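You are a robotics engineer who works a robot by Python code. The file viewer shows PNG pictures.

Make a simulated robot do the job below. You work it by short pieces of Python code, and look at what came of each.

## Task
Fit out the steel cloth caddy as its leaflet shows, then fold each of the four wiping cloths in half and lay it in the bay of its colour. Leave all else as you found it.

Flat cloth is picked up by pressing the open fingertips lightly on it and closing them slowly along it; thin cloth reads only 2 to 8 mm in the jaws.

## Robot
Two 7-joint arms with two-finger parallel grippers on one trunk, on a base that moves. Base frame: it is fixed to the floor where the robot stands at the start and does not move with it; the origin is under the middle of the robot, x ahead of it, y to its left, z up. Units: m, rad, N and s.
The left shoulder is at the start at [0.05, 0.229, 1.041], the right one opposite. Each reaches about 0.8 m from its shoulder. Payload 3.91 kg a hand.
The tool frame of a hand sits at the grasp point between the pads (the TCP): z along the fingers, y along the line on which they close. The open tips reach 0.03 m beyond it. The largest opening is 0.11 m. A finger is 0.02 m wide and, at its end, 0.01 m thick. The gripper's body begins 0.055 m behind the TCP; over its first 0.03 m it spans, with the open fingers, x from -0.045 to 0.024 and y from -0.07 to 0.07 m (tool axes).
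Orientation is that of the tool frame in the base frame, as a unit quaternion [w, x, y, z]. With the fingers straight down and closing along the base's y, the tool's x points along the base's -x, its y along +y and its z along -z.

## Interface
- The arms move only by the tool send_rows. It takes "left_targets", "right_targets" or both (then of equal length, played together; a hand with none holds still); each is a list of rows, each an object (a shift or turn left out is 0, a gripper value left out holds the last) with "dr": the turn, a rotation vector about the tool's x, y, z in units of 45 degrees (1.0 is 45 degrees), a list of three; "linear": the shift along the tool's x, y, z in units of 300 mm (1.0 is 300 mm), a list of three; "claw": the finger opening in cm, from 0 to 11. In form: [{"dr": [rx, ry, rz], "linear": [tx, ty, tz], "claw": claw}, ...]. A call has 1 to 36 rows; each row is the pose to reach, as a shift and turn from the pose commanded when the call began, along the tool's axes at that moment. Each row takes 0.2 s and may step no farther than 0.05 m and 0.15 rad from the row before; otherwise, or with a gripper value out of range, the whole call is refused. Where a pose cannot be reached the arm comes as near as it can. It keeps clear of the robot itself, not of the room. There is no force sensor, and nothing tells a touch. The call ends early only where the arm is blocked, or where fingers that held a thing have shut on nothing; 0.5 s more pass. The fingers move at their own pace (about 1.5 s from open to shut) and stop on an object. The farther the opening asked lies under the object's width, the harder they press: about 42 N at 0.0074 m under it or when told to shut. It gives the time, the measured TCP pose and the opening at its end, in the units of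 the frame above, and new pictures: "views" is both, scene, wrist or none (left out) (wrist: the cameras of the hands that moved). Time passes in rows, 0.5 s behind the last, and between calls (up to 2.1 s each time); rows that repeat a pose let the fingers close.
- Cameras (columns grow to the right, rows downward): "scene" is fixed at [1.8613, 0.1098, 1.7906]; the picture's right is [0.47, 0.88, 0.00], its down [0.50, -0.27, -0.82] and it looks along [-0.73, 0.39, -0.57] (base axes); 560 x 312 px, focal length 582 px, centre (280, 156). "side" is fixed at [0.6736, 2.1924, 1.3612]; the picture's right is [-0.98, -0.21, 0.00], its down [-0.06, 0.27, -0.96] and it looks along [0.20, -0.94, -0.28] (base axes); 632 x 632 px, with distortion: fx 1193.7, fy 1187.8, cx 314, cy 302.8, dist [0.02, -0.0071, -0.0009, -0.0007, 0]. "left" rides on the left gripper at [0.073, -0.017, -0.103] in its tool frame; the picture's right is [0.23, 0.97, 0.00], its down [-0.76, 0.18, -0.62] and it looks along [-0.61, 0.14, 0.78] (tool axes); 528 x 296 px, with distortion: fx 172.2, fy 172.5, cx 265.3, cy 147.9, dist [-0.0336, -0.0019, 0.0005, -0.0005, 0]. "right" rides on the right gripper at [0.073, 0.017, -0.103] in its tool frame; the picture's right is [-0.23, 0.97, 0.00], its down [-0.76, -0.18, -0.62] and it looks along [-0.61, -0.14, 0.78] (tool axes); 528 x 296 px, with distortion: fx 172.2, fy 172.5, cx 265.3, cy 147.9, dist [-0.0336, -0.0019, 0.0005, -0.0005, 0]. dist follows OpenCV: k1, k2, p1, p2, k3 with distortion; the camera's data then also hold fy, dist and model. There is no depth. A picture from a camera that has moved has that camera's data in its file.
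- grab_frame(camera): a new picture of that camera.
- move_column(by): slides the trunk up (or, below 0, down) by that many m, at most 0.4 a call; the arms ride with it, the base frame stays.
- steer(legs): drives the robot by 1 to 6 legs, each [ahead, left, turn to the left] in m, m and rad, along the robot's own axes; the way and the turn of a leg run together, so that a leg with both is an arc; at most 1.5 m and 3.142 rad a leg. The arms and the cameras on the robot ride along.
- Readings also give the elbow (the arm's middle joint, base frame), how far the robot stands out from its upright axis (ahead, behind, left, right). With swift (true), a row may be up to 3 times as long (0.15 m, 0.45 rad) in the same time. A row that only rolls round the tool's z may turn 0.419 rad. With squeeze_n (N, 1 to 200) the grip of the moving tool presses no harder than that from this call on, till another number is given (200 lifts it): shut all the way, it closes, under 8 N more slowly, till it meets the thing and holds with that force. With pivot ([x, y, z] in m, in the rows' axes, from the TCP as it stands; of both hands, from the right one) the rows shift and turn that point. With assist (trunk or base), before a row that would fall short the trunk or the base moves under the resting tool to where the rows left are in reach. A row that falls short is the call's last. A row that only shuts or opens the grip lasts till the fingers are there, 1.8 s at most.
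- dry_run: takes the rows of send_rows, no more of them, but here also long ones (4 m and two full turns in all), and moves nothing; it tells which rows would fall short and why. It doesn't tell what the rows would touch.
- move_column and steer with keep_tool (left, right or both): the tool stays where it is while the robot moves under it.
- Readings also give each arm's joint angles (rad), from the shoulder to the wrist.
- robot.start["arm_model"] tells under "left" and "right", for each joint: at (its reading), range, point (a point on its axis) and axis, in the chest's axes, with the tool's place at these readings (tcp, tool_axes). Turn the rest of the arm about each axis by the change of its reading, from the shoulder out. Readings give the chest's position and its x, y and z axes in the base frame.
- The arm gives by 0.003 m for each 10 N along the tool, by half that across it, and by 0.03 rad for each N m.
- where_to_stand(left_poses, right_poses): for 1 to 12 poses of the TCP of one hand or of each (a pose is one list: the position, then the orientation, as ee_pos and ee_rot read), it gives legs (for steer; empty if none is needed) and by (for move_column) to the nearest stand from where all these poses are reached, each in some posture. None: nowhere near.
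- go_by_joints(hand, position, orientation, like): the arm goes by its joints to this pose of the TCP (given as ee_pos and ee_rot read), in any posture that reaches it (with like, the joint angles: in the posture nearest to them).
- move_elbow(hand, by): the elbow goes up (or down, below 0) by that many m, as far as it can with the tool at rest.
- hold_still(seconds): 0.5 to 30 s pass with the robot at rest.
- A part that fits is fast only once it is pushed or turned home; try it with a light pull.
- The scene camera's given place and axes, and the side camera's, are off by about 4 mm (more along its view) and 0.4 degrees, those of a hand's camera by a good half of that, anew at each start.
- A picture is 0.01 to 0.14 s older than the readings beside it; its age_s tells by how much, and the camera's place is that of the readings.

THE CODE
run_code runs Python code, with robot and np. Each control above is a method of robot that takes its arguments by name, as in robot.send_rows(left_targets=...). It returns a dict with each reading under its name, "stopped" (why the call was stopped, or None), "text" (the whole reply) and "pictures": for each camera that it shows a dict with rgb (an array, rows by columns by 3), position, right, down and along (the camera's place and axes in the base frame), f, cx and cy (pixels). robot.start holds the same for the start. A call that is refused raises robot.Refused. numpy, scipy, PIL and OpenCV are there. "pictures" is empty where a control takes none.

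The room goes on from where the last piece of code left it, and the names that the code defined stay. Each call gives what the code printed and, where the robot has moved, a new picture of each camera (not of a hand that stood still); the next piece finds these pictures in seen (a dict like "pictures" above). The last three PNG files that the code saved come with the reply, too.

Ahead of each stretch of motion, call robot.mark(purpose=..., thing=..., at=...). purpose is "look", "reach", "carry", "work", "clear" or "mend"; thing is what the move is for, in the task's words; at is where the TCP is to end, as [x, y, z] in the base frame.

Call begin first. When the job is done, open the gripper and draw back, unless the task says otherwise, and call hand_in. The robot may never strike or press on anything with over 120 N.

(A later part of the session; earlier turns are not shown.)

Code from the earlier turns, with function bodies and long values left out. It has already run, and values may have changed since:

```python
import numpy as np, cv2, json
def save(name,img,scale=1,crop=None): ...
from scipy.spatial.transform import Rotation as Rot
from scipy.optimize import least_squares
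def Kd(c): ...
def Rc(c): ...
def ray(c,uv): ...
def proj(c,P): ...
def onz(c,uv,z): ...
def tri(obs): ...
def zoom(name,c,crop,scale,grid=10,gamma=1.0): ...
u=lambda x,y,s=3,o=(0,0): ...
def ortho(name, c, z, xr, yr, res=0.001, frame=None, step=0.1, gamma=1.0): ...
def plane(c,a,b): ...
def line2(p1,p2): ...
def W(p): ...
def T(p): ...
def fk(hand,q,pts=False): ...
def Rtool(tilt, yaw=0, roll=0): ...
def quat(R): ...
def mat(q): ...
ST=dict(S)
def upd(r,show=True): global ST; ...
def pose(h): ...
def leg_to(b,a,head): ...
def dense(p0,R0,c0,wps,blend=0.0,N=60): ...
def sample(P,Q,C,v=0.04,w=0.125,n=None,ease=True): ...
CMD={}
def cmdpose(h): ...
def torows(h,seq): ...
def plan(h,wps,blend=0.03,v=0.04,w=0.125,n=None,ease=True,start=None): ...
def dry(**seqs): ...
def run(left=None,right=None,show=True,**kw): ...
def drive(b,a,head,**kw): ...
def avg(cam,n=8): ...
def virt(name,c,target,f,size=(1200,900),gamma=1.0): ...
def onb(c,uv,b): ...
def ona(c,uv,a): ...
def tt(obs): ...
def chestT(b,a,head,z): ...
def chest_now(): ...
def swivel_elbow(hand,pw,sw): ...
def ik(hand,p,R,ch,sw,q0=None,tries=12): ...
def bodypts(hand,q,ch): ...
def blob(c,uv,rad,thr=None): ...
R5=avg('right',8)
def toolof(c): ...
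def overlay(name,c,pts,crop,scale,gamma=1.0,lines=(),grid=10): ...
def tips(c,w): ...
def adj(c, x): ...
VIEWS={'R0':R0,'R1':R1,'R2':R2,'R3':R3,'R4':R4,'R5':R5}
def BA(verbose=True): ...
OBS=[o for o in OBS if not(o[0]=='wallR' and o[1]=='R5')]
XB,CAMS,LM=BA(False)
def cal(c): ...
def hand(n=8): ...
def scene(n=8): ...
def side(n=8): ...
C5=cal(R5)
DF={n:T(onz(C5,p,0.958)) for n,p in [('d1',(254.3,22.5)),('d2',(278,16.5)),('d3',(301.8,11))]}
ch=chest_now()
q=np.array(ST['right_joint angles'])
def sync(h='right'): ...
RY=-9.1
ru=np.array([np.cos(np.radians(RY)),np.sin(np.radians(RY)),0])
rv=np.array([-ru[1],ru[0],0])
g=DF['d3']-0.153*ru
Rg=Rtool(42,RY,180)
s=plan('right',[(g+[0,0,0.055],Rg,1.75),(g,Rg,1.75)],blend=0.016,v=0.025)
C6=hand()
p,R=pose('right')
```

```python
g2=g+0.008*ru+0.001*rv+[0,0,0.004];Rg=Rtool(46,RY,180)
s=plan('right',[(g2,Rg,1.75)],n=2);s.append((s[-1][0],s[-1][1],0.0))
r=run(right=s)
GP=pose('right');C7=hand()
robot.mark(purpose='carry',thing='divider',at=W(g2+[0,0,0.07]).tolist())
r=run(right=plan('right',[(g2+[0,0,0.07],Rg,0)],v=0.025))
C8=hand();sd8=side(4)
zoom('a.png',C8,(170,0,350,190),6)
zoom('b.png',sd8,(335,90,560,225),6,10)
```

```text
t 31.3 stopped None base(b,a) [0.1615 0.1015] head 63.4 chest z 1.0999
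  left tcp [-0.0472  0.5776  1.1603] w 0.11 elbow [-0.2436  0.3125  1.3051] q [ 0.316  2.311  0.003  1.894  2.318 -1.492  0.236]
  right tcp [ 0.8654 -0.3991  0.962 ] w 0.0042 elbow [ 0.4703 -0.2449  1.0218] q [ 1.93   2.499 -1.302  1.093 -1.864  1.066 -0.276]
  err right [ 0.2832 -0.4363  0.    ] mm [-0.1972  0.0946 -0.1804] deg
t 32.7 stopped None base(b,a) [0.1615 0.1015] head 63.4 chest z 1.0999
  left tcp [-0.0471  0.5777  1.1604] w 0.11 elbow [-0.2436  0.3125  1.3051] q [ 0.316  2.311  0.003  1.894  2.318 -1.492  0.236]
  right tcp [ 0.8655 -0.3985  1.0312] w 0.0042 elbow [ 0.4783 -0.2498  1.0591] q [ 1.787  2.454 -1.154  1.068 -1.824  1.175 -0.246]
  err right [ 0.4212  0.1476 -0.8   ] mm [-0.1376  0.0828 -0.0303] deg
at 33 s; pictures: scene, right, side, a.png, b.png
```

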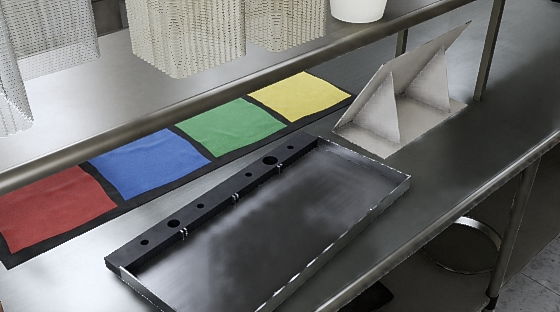

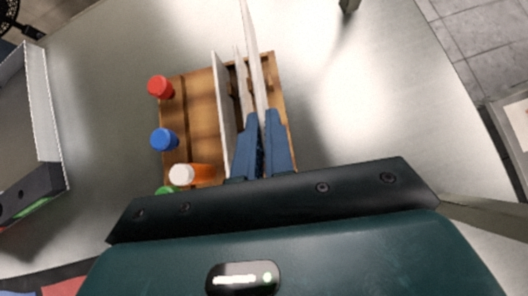

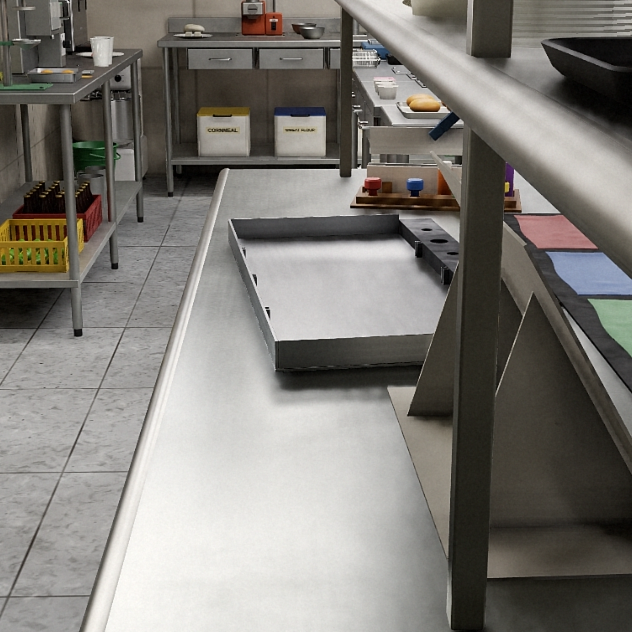

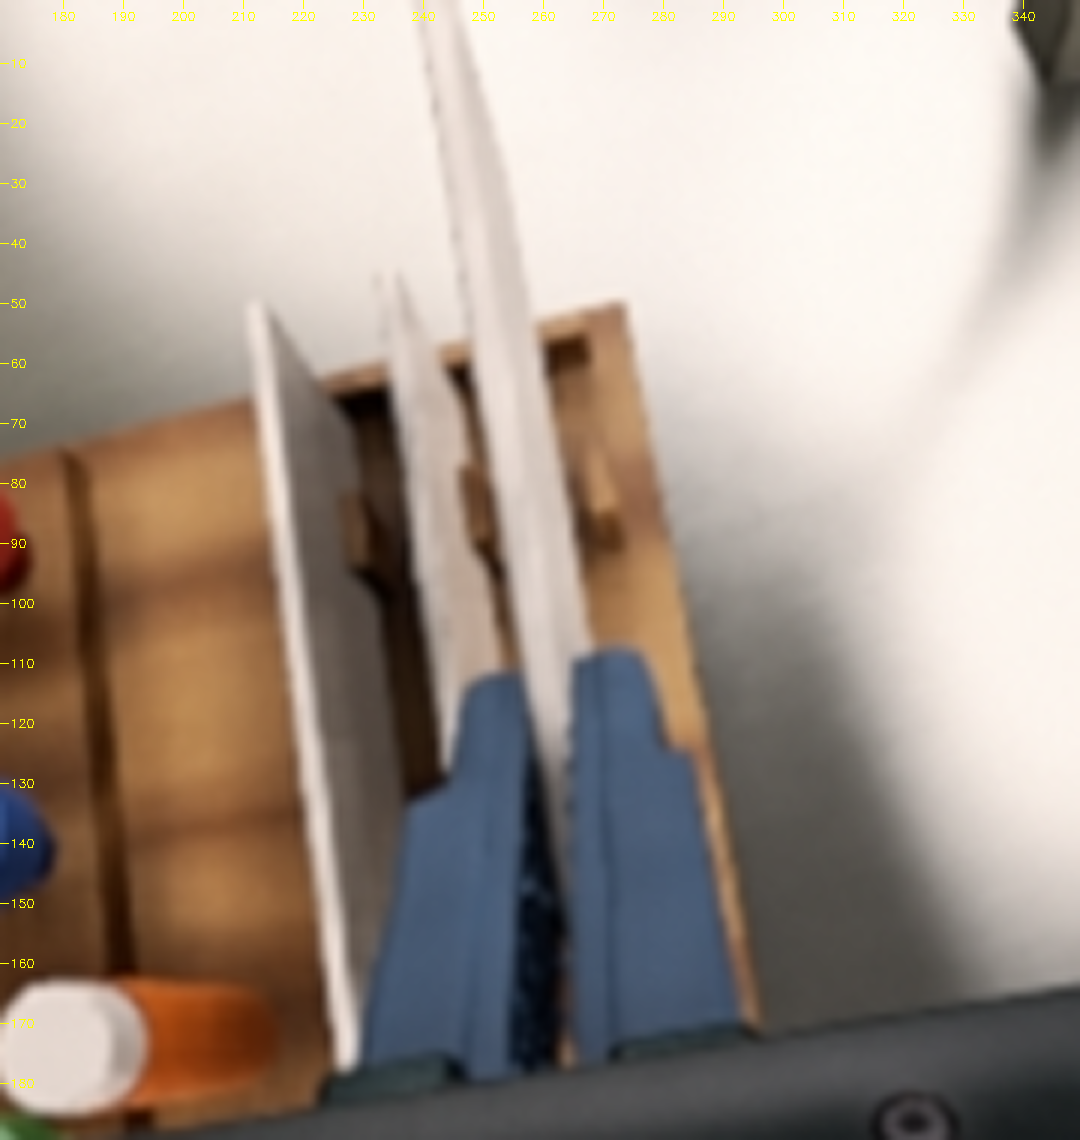

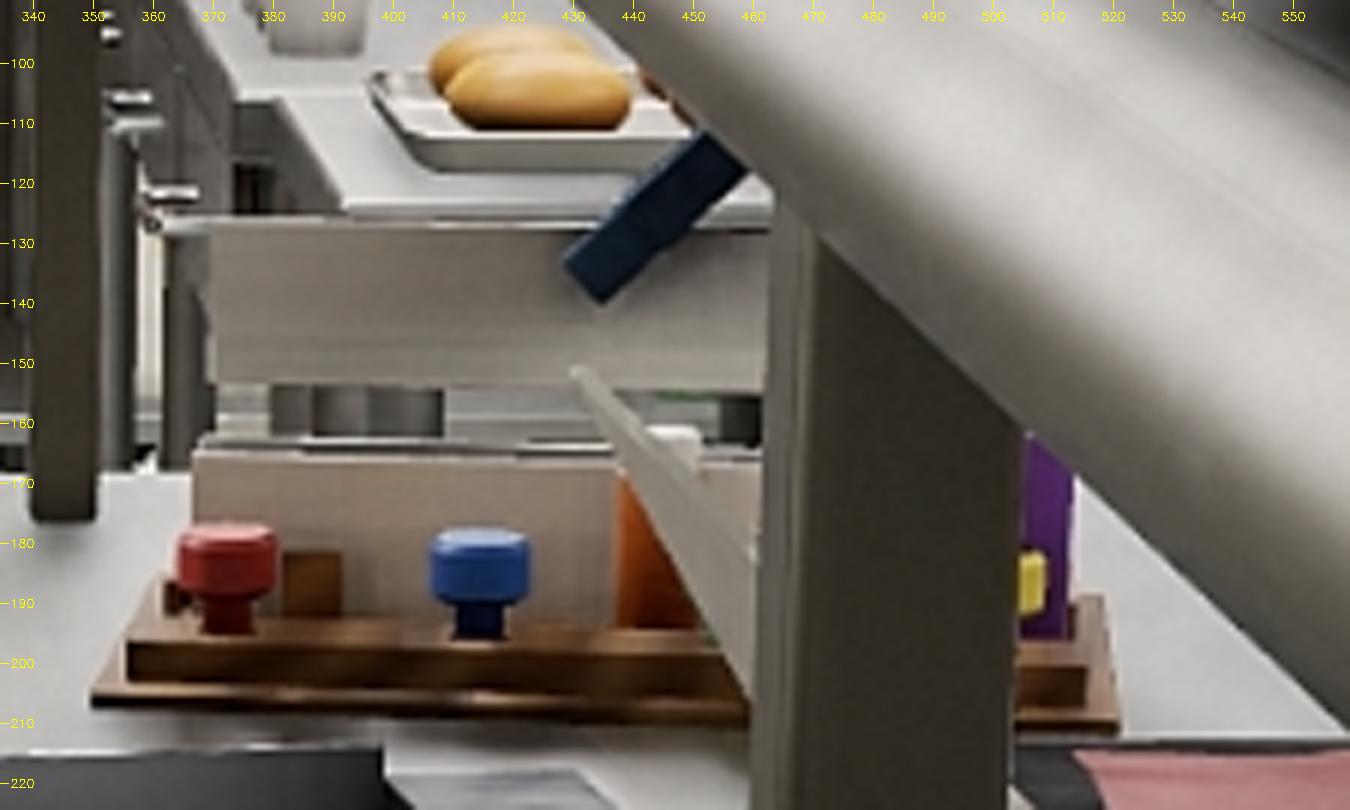

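```python
CY=7.58;cu=np.array([np.cos(np.radians(CY)),np.sin(np.radians(CY)),0]);cv=np.array([-cu[1],cu[0],0])
C0=np.mean([LM['h%d'%i] for i in range(6)],0);C0[2]=0;print(C0)
def CP(u_,v_,z): return C0+u_*cu+v_*cv+[0,0,z]
robot.mark(purpose='carry',thing='divider',at=W(CP(0.1665,-0.163,1.0)).tolist())
s=plan('right',[([0.93,-0.36,1.052],Rtool(46,-9,180),0),([0.98,-0.28,1.052],Rtool(46,-6,180),0),([1.03,-0.08,1.04],Rtool(46,3,180),0),([1.078,0.10,1.012],Rtool(46,CY,180),0)],blend=0.03)
dry(right=s)
r=run(right=s)
C9=hand();VIEWS['R9']=avg('right',8)
zoom('a.png',C9,(0,0,528,296),3,20)
```

```text
[0.9167 0.3237 0.    ]
{'right': 16} every row is in reach
t 36.4 stopped None base(b,a) [0.1615 0.1015] head 63.4 chest z 1.0995
  left tcp [-0.0471  0.5777  1.1604] w 0.11 elbow [-0.2436  0.3125  1.3041] q [ 0.316  2.311  0.005  1.892  2.32  -1.494  0.236]
  right tcp [1.0804 0.0991 1.0116] w 0.0042 elbow [ 0.6826 -0.0596  1.1029] q [ 1.602  1.515 -1.431  0.979 -2.037  0.995  0.52 ]
  err right [ 2.3789 -0.8824 -0.4   ] mm [-0.2117  0.0712 -0.3221] deg
at 36 s; pictures: scene, right, side, a.png
```

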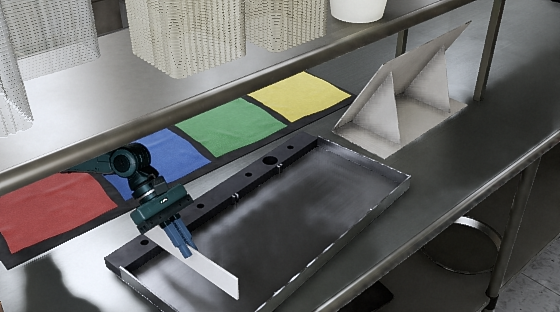

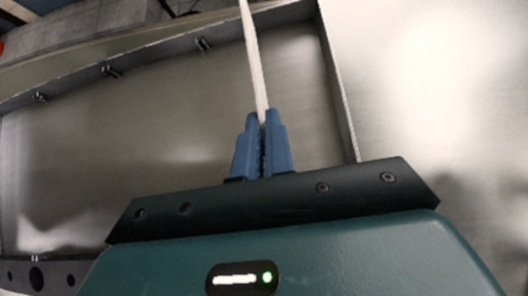

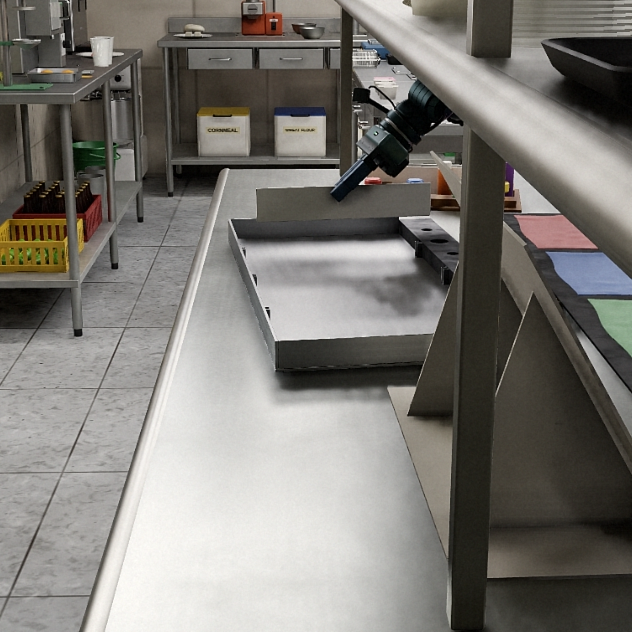

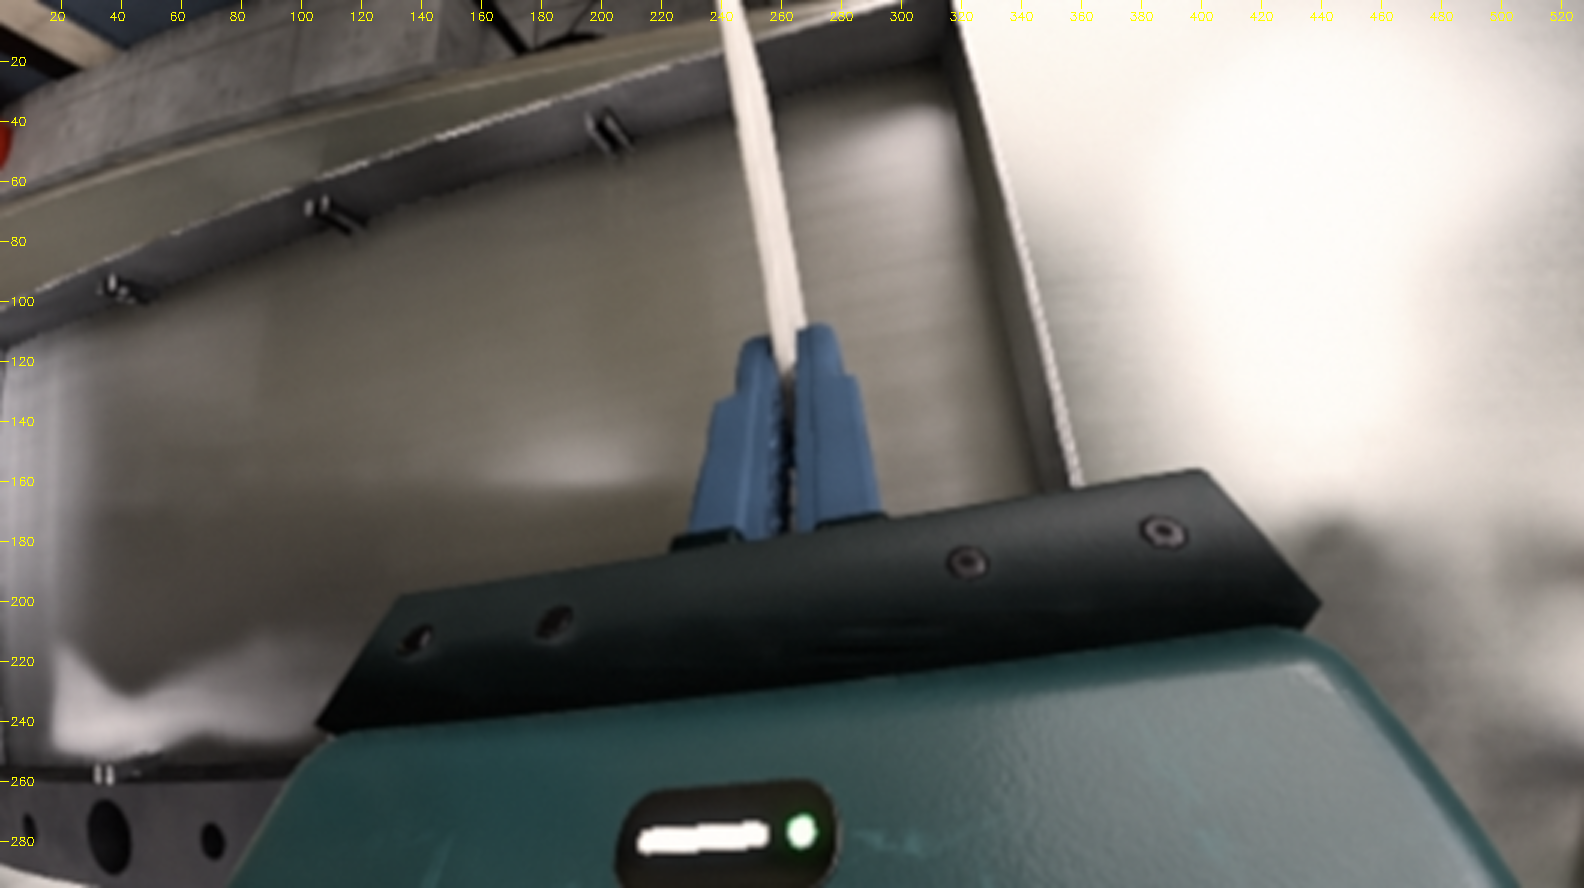

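```python
sc9=scene();sd9=side()
zoom('a.png',sc9,(130,190,280,312),10,10,0.8)
zoom('b.png',sd9,(220,80,470,270),6,10,0.8)
zoom('c.png',C9,(90,0,290,90),8,10,0.7)
```

```text
at 36 s; pictures: a.png, b.png, c.png
```

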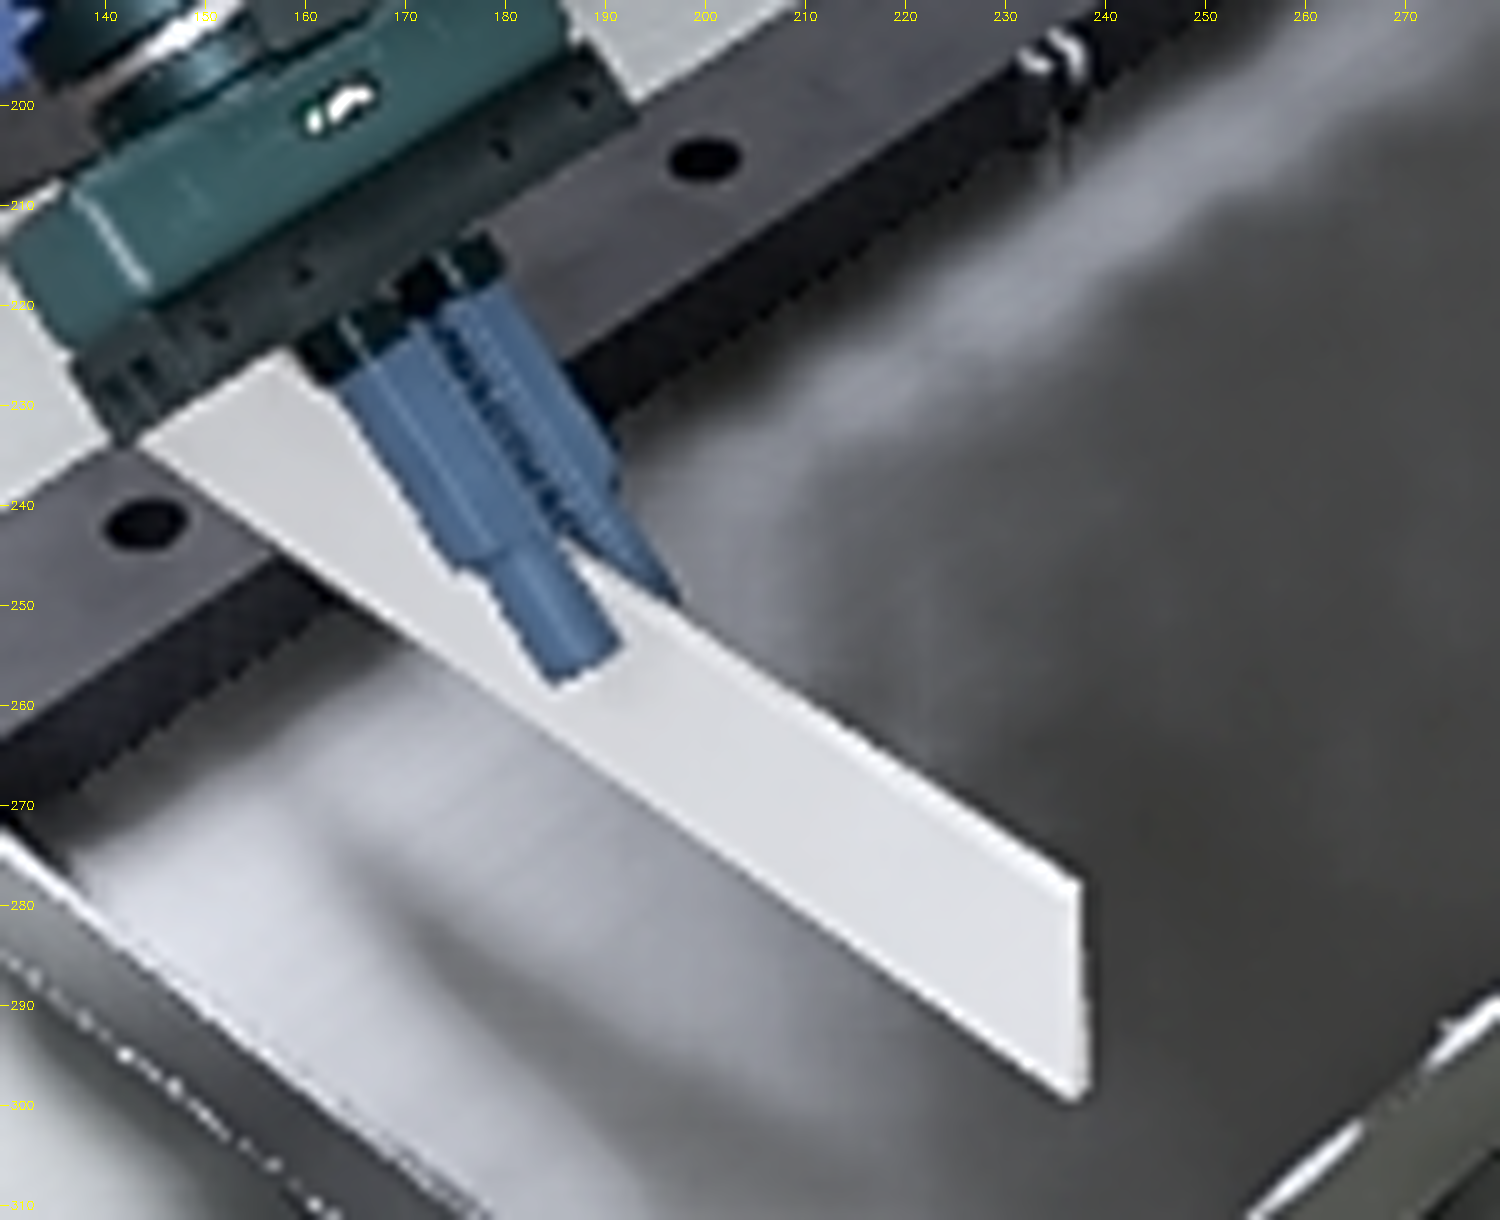

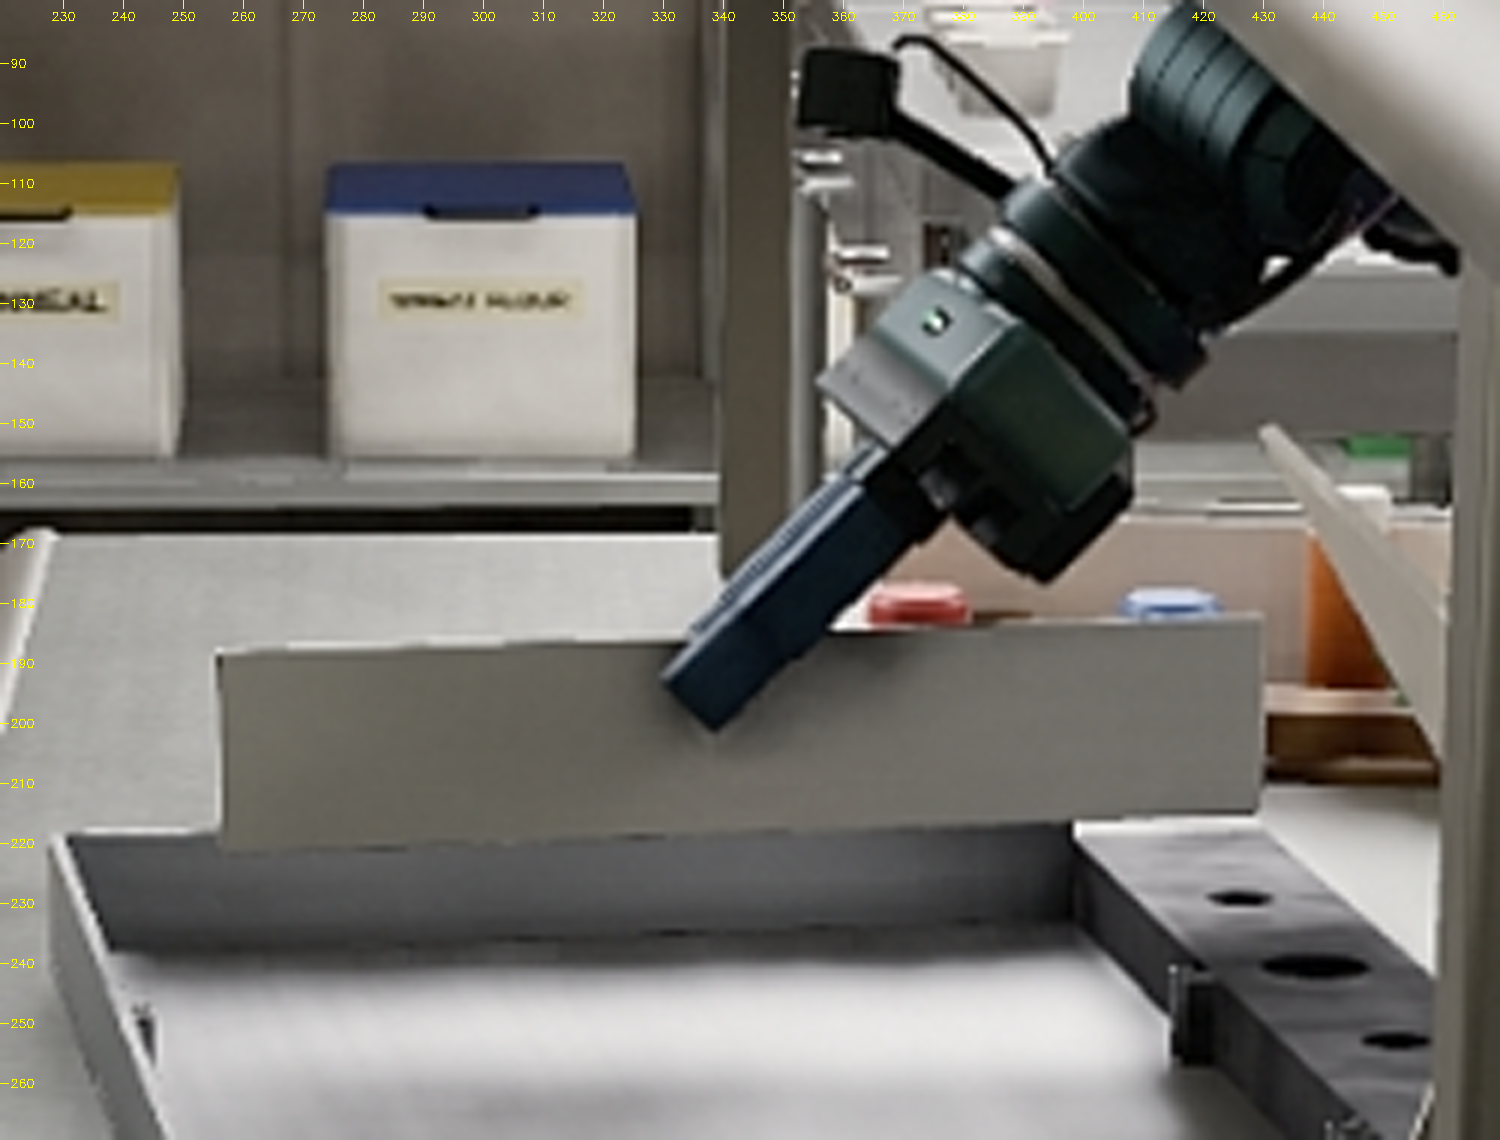

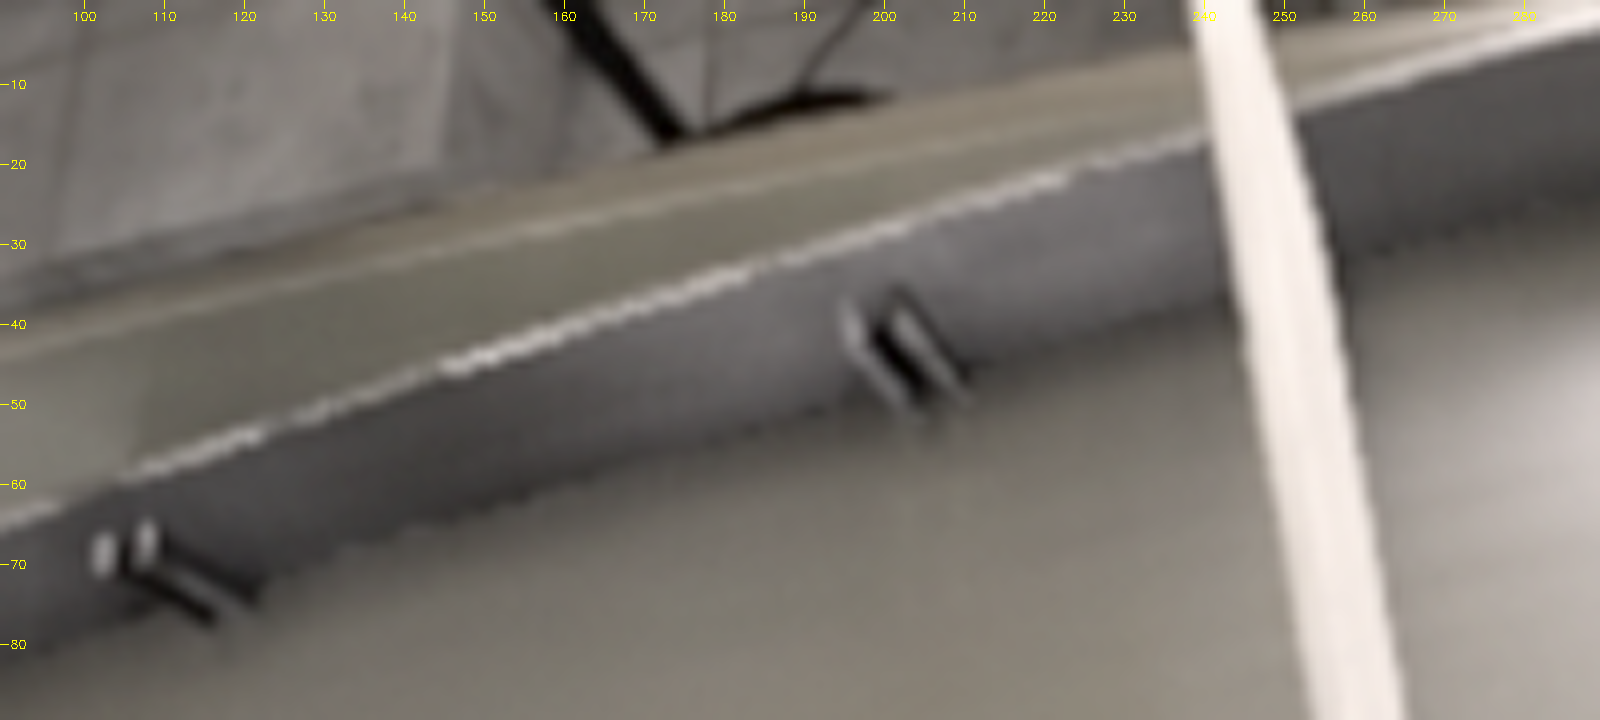

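```python
R9=VIEWS['R9']
OBS+=[('h3','R9',blob(R9,u(212,841),9)[0],.4),('h4','R9',blob(R9,u(109,837),15)[0],.5),('h5','R9',blob(R9,u(28,829),7)[0],.8)]
OBS+=[('f1','R9',(199,38.9),.5),('f2','R9',(105.1,68),.4),('f3','R9',u(107,285),.8),('f1','sd',(243.2,247.7),1.),('f2','sd',(253.8,274),1.),('f3','sd',(266.6,308),1.),
('f1','R4',u(347,84),1),('f2','R4',u(174,188),1),
('n1','sc',(182.9,229.65),.4),('n2','sc',(234.65,195.15),.4),('n3','sc',(279.1,164.8),.4),('n3','R9',u(103.5,773),.4),('n1','sd',(417,240.9),.7),('n2','sd',(443.5,266.7),.7),('n1','R4',u(414,454),.8),('n2','R4',u(202,553),.8),('n3','R3',u(509,419),.8)]
OBS+=[('Dft','sd',(256.3,188.8),.4),('Dft','sc',(237.5,277.4),.4),('Dfb','sd',(256.7,221.6),.4),('Dfb','sc',(238.4,298.5),.4)]
XB,CAMS,LM=BA()
def setC():
    global C0,CY,cu,cv
    H=np.array([LM['h%d'%i] for i in range(6)]);C0=H.mean(0);C0[2]=0
    k=np.polyfit(H[:,1],H[:,0],1)[0];CY=-np.degrees(np.arctan(k));cu=np.array([np.cos(np.radians(CY)),np.sin(np.radians(CY)),0]);cv=np.array([-cu[1],cu[0],0])
setC();print(C0,CY)
def Cc(p): d=np.asarray(p)-C0;return np.stack([d@cu,d@cv,d[...,2]],-1)
for n in LM:
    if n[0] in 'hfnDwc': print(n,Cc(LM[n]))
print('tcp',Cc(T(ST['right_ee_pos'])))
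def onv(c,uv,v_):
    o,d=ray(c,uv);o=Cc(T(o));d=T(d);d=np.array([d@cu,d@cv,d[2]]);return o+d*(v_-o[1])/d[1]
vv=Cc(LM['Dft'])[1]
for q in [(256.3,188.8),(256.7,221.6),(429.3,182.4),(428.8,214.6)]: print(onv(CAMS['sd'],q,vv))
```

```text
cost 15.017105904299134 hand [ 0.0007 -0.0009  0.0038 -0.0023  0.0014 -0.0021] 
sc [-0.0007 -0.0004  0.0008  0.0006  0.0047  0.0002] 
sd [-0.0041 -0.0029 -0.0004 -0.0022 -0.0046 -0.0012] 0.0005607401285065016
R1 [ 0.0124 -0.1206  0.4442] [-0.0899 -0.0434 -0.0092]
R2 [-0.9604 -0.5793 -0.8395] [-0.0525  0.0898 -0.0148]
R3 [-0.4661 -0.1642 -0.5736] [-0.0453  0.0556  0.0187]
R4 [0.0122 0.5417 0.1834] [-0.0106 -0.0785  0.0929]
R5 [ 1.2242 -0.8484  1.2045] [-0.046  -0.1011  0.0295]
R9 [-0.4171  1.4248 -1.1278] [ 0.0432  0.0999 -0.0468]
Dfb [1.224  0.122  0.9521] [('sd', 0.2), ('sc', 0.3)]
Dft [1.2234 0.1236 1.0057] [('sd', 0.1), ('sc', 0.1)]
bFL [0.7699 0.3863 0.9057] [('sc', 0.2), ('R2', 0.3), ('sd', 0.2)]
blue [ 0.9358 -0.2543  0.9507] [('sd', 0.1), ('R4', 0.2), ('R5', 0.3), ('R1', 0.2)]
cornFL [1.1868 0.692  0.9401] [('sd', 0.1), ('sc', 0.2), ('R3', 0.1)]
d1 [ 1.0208 -0.3645  0.9586] [('sd', 0.1), ('R4', 0.0), ('R5', 0.1)]
d2 [ 1.0162 -0.3948  0.9581] [('sd', 0.1), ('R4', 0.1), ('R5', 0.0)]
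d3 [ 1.0115 -0.4241  0.9581] [('sd', 0.3), ('R4', 0.4), ('R5', 0.5)]
f1 [1.2423 0.2026 0.9292] [('R9', 0.1), ('sd', 0.0), ('R4', 0.4)]
f2 [1.2216 0.3625 0.9306] [('R9', 0.1), ('sd', 0.4), ('R4', 0.3)]
f3 [1.1999 0.526  0.9293] [('R9', 0.1), ('sd', 0.1)]
gFL [0.769  0.6613 0.9054] [('sc', 0.2), ('R2', 0.1), ('R3', 0.2)]
gFR [0.7623 0.4085 0.9056] [('sc', 0.2), ('R2', 0.5), ('sd', 0.3)]
green [ 0.8569 -0.2417  0.9503] [('R4', 0.2), ('R5', 0.2), ('R1', 0.2)]
h0 [0.9494 0.0808 0.9295] [('sc', 0.1), ('R3', 0.0), ('R4', 0.1), ('R5', 0.1), ('sd', 0.1)]
h1 [0.9386 0.1614 0.9295] [('sc', 0.1), ('R3', 0.1), ('R4', 0.2), ('R5', 0.1), ('sd', 0.1)]
h2 [0.9277 0.2422 0.9299] [('sc', 0.1), ('R3', 0.1), ('R4', 0.0), ('sd', 0.4)]
h3 [0.9062 0.4037 0.9301] [('sc', 0.0), ('R4', 0.0), ('R9', 0.1)]
h4 [0.8956 0.4847 0.9297] [('sc', 0.2), ('R3', 0.0), ('R4', 0.1), ('R9', 0.1)]
h5 [0.8849 0.5652 0.9305] [('sc', 0.0), ('R3', 0.0), ('R9', 0.0)]
n1 [0.972  0.1651 0.93  ] [('sc', 0.1), ('sd', 0.4), ('R4', 0.3)]
n2 [0.9502 0.3265 0.93  ] [('sc', 0.1), ('sd', 0.3), ('R4', 0.8)]
n3 [0.9281 0.4883 0.9303] [('sc', 0.2), ('R9', 0.1), ('R3', 0.3)]
orange [ 0.8744 -0.2897  0.9775] [('sd', 0.6), ('R4', 0.1)]
red [ 1.0144 -0.2665  0.9504] [('sd', 0.2), ('R4', 0.3), ('R5', 0.1), ('R1', 0.1)]
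wallR [0.9883 0.0023 0.9385] [('sd', 0.2), ('R4', 0.1), ('sc', 0.4)]
yFR [0.7624 0.6849 0.9051] [('R3', 0.5), ('sc', 0.1), ('R2', 0.3)]
fing [[0.8, -0.8], [1.2, 0.8], [-0.8, -0.2], [-0.6, 0.7], [0.2, -0.7], [0.6, 0.6], [-0.8, -0.2]]
[0.9171 0.323  0.    ] 7.577866581081167
Dfb [ 0.2778 -0.2397  0.9521]
Dft [ 0.2774 -0.238   1.0057]
cornFL [0.3161 0.3302 0.9401]
f1 [ 0.3066 -0.1622  0.9292]
f2 [ 0.3071 -0.001   0.9306]
f3 [0.3071 0.1639 0.9293]
h0 [ 0.0001 -0.2444  0.9295]
h1 [ 0.     -0.163   0.9295]
h2 [-0.0001 -0.0814  0.9299]
h3 [-0.0001  0.0814  0.9301]
h4 [0.     0.1631 0.9297]
h5 [0.0001 0.2443 0.9305]
n1 [ 0.0336 -0.1637  0.93  ]
n2 [ 0.0334 -0.0009  0.93  ]
n3 [0.0328 0.1625 0.9303]
wallR [ 0.0284 -0.3273  0.9385]
tcp [ 0.1324 -0.2434  1.0116]
[ 0.2775 -0.238   1.0056]
[ 0.2776 -0.238   0.9526]
[-0.0016 -0.238   1.008 ]
[-0.0022 -0.238   0.955 ]
at 36 s; pictures: none, as the robot has not moved
```

```python
r=drive(0.178,0.178,63.4)
def Rc_(tilt,dyaw=0): return Rtool(tilt,CY+dyaw,180)
s=plan('right',[(CP(0.1647,-0.165,1.002),Rc_(46.5),0)],v=0.02)
dry(right=s)
r=run(right=s)
print(Cc(T(ST['right_ee_pos'])))
def look():
    global HC,SC,SD
    HC=hand();SC=scene();SD=side();return HC,SC,SD
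look()
zoom('a.png',SC,(160,170,320,300),9,10,0.8)
zoom('b.png',SD,(220,185,440,270),7,10,0.8)
zoom('c.png',HC,(215,0,295,60),14,10,0.7)
```

```text
t 37.7 stopped None base(b,a) [0.1783 0.178 ] head 63.3 chest z 1.0993
  left tcp [-0.032   0.6534  1.1601] w 0.11 elbow [-0.229   0.3873  1.3039] q [ 0.316  2.311  0.005  1.892  2.32  -1.494  0.236]
  right tcp [1.0954 0.1747 1.0112] w 0.0042 elbow [0.6981 0.0148 1.1028] q [ 1.6    1.517 -1.431  0.979 -2.037  0.993  0.52 ]
{'right': 1} every row is in reach
t 38.4 stopped None base(b,a) [0.1784 0.1782] head 63.3 chest z 1.0993
  left tcp [-0.0319  0.6534  1.1604] w 0.11 elbow [-0.229   0.3873  1.3039] q [ 0.316  2.311  0.005  1.892  2.32  -1.494  0.236]
  right tcp [1.1023 0.1813 1.0021] w 0.0042 elbow [0.7014 0.0244 1.102 ] q [ 1.578  1.485 -1.442  0.932 -2.021  0.951  0.522]
  err right [0.1957 0.143  0.1   ] mm [ 0.1767  0.2883 -0.2438] deg
[ 0.1649 -0.1649  1.0021]
at 38 s; pictures: scene, right, left, side, a.png, b.png, c.png
```

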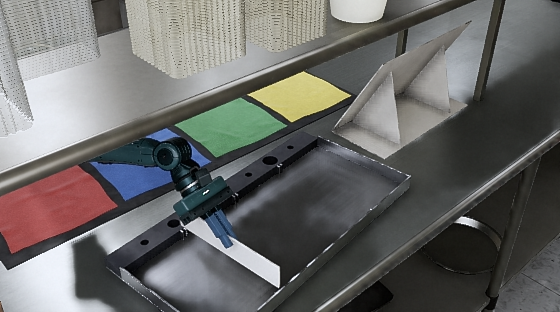

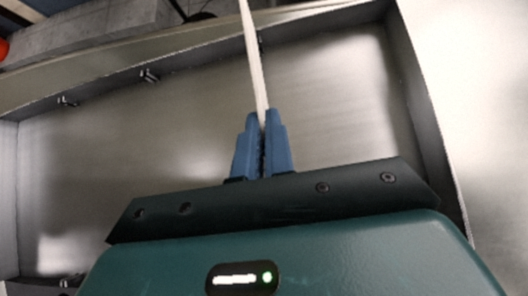

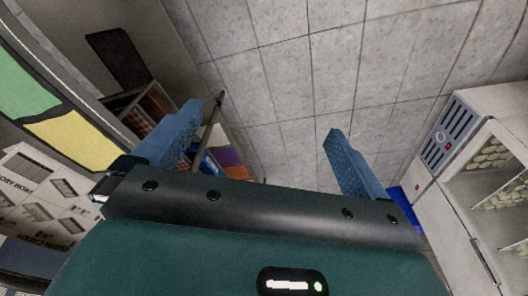

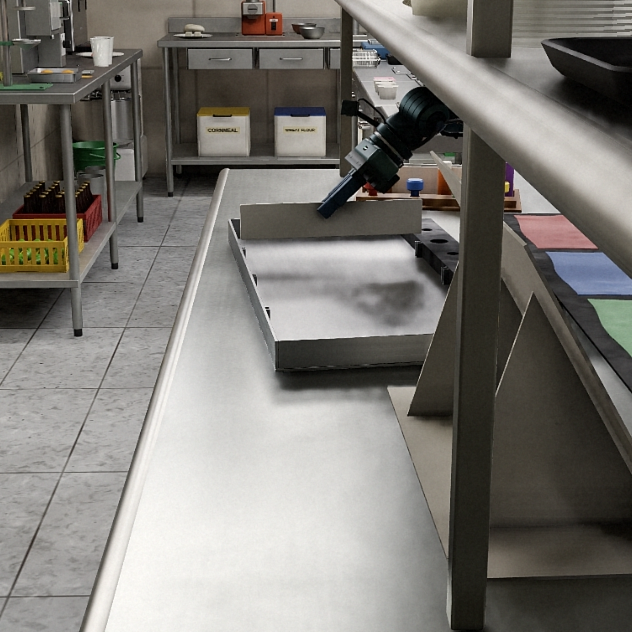

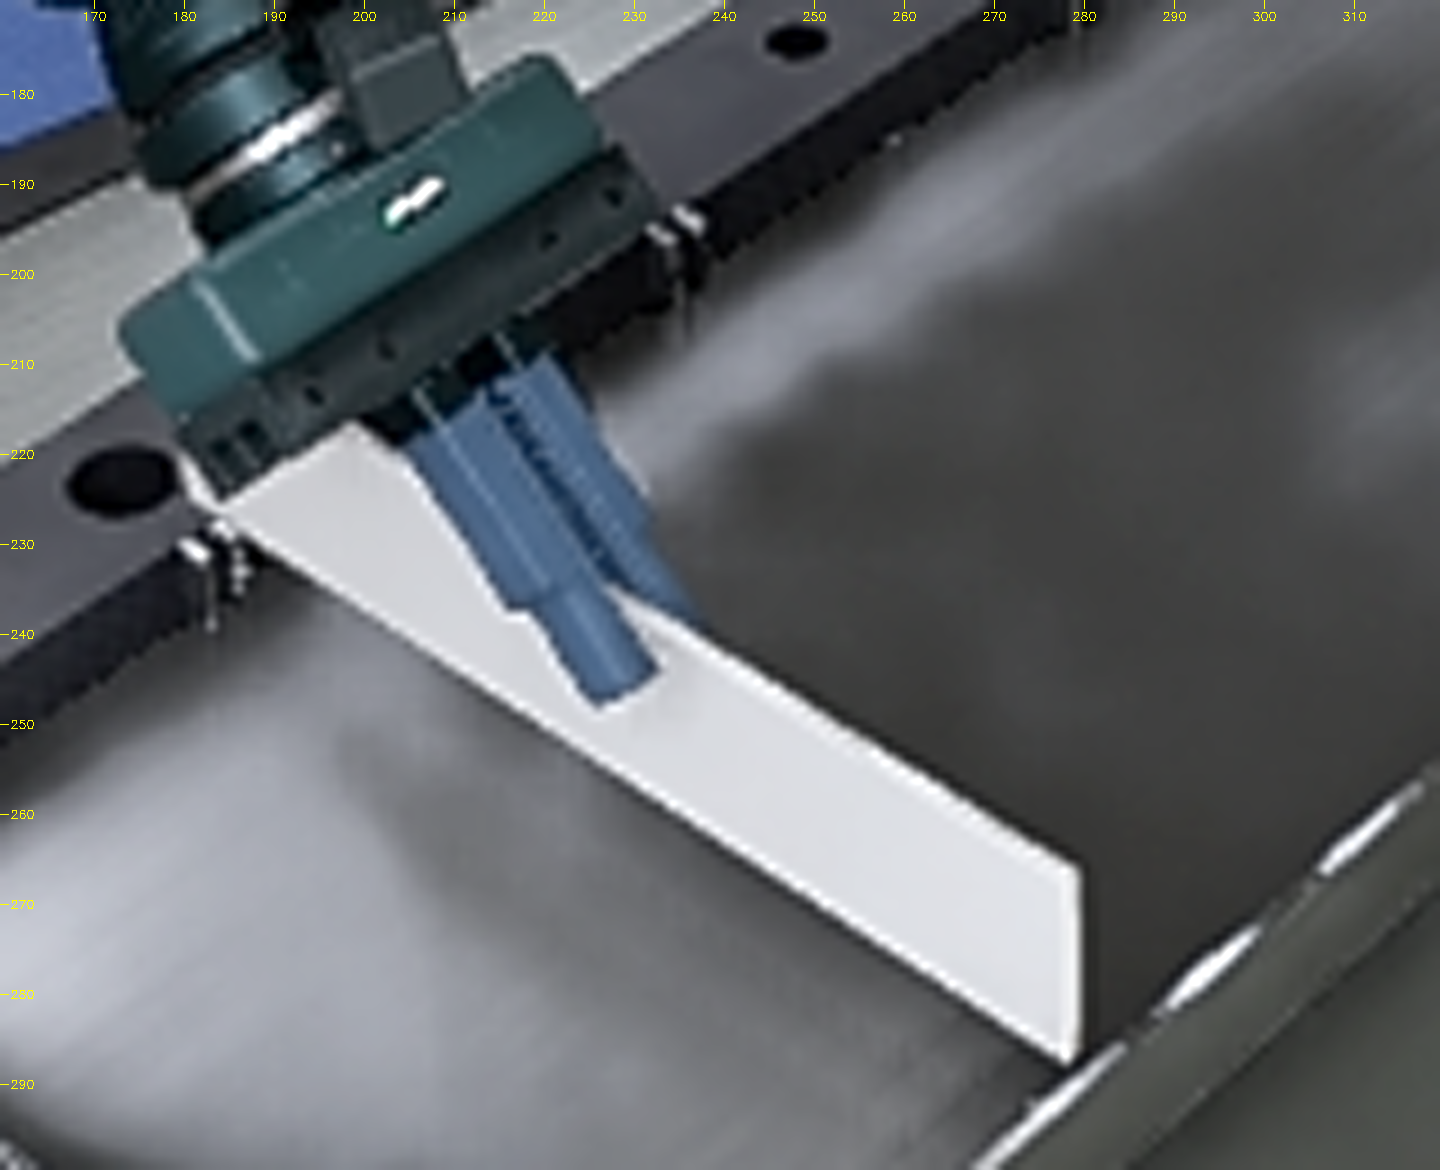

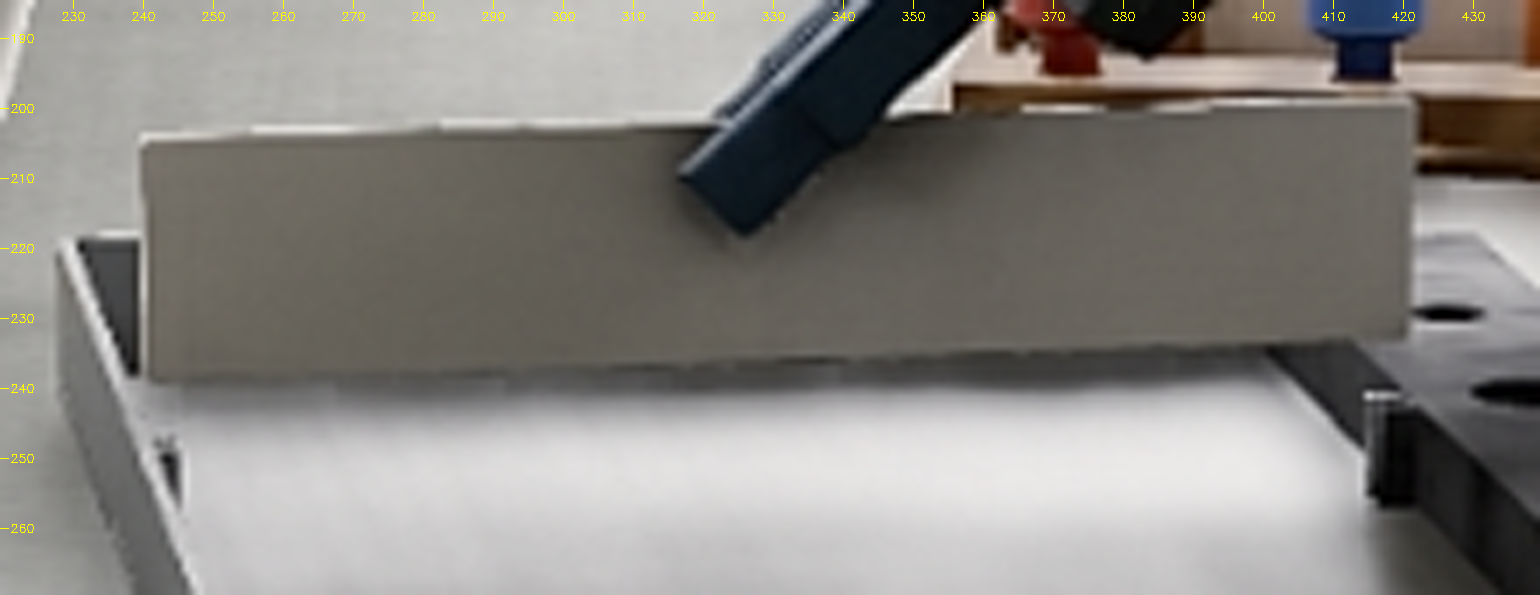

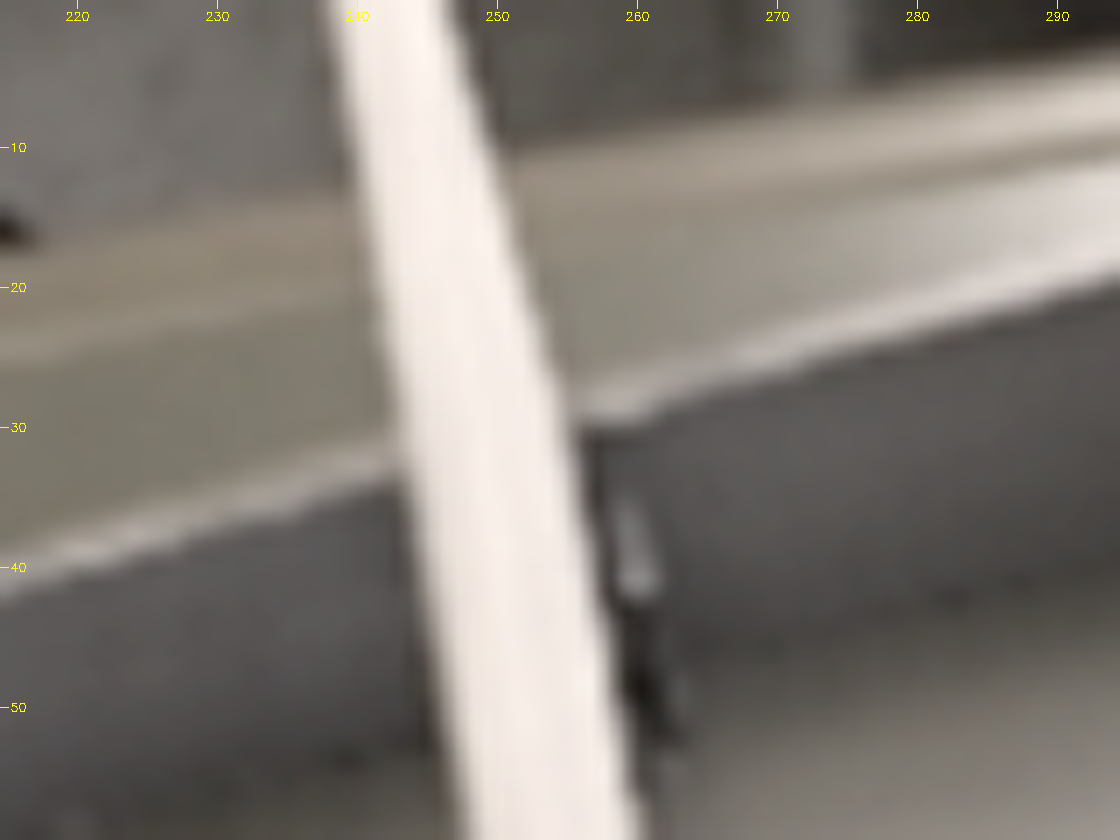

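```python
from scipy.ndimage import map_coordinates,gaussian_filter1d
def edgepts(c,A,B,n=20,rng=2.5,sign=0,chan=None,lin=True):
    g=c['rgb'].astype(float)/255
    g=(g**2.2 if lin else g);g=g.mean(2) if chan is None else g@np.array(chan)
    ts=np.linspace(0,1,n);P=A[None]+ts[:,None]*(B-A)[None];uv=proj(c,P);uv2=proj(c,P+(B-A)*1e-3)
    out=[]
    for t,p,p2 in zip(ts,uv,uv2):
        if not(2<p[0]<g.shape[1]-3 and 2<p[1]<g.shape[0]-3): continue
        d=(p2-p)/np.linalg.norm(p2-p);nn=np.array([-d[1],d[0]]);s=np.arange(-rng-1,rng+1.01,0.1)
        pr=np.mean([map_coordinates(g,[p[1]+s*nn[1]+k*d[1],p[0]+s*nn[0]+k*d[0]],order=1,mode='nearest') for k in(-1,0,1)],0)
        gr=gaussian_filter1d(pr,5,order=1);gr=np.abs(gr) if sign==0 else gr*sign
        i=10+np.argmax(gr[10:-10])
        if i<=10 or i>=len(s)-11: continue
        out.append((t,p+s[i]*nn,nn,gr[i]))
    return out
DL,DH,DT=0.2795,0.053,0.004
def divpt(x,l,t,h):
    # x: u,v,z(bottom centre),yaw,pitch,roll ; l in -1..1 (near..far), t -1..1 (-a..+a), h 0..1
    Rr=Rot.from_euler('ZYX',x[3:6]).as_matrix();p=np.array(x[:3])+Rr@[l*DL/2,t*DT/2,h*DH];return W(CP(*p))
def fitedges(x0,E,ptf,prior,iters=3):
    x=np.array(x0,float)
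    for it in range(iters):
        M=[(c,a,b,edgepts(c,ptf(x,*a),ptf(x,*b),n,rng=(2.5 if it==0 else 1.5),lin=False)) for c,a,b,n in E]
        def f(x,split=False):
            r=[]
            for c,a,b,m in M:
                if not m: r.append(np.zeros(0));continue
                A,B=ptf(x,*a),ptf(x,*b);uv=proj(c,np.array([A+t*(B-A) for t,_,_,_ in m]))
                r.append(np.array([(q-p)@nn for q,(t,p,nn,_) in zip(uv,m)])/0.3)
            if split: return r
            return np.concatenate(r+[(x-x0)/prior])
        x=least_squares(f,x,loss='soft_l1',x_scale=prior).x
    print('edge res px',[(len(r),round(float(np.median(r)*.3),2) if len(r) else None) for r in f(x,True)])
    return x
def fitdiv(x0,sd_near=True,lnear=-0.75):
    E=[(SD,(-.95,1,0),(.95,1,0),40),(SD,(.25,1,1),(.95,1,1),15),(SD,(1,1,.1),(1,1,.9),10),(SC,(lnear,-1,0),(.95,-1,0),40),(SC,(.2,1,1),(.95,1,1),20),(SC,(1,1,.1),(1,1,.9),10)]
    if sd_near: E.append((SD,(-1,1,.1),(-1,1,.9),10))
    x=fitedges(x0,E,divpt,np.array([.003,.003,.003,.01,.02,.01]))
    print('x',x[:3],np.degrees(x[3:]),'\nnear bottom',Cc(T(divpt(x,-1,0,0))),'far bottom',Cc(T(divpt(x,1,0,0))))
    return x
def divlines(x): return [(divpt(x,-1,t,h),divpt(x,1,t,h)) for t in(-1,1) for h in(0,1)]+[(divpt(x,l,t,0),divpt(x,l,t,1)) for l in(-1,1) for t in(-1,1)]
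xd=fitdiv([0.170,-0.163,0.9445,0,0,0])
guides=[W(CP(u_,v_+dv,0.93)) for u_ in(0.0333,0.307) for v_ in(-.163,0,.163) for dv in(-.00475,.00475)]
overlay('a.png',SC,guides,(160,170,320,300),9,0.8,divlines(xd))
overlay('b.png',SD,guides,(220,185,440,270),7,0.8,divlines(xd))
overlay('c.png',HC,guides,(130,0,295,120),9,0.7,divlines(xd))
```

```text
edge res px [(33, 0.09), (15, -0.19), (10, 0.04), (40, -0.09), (20, -0.0), (10, -0.2), (1, -0.7)]
x [ 0.1721 -0.1635  0.9437] [ 0.0855 -0.2319 -1.0904] 
near bottom [ 0.0323 -0.1637  0.9432] far bottom [ 0.3118 -0.1633  0.9443]
at 38 s; pictures: a.png, b.png, c.png
```

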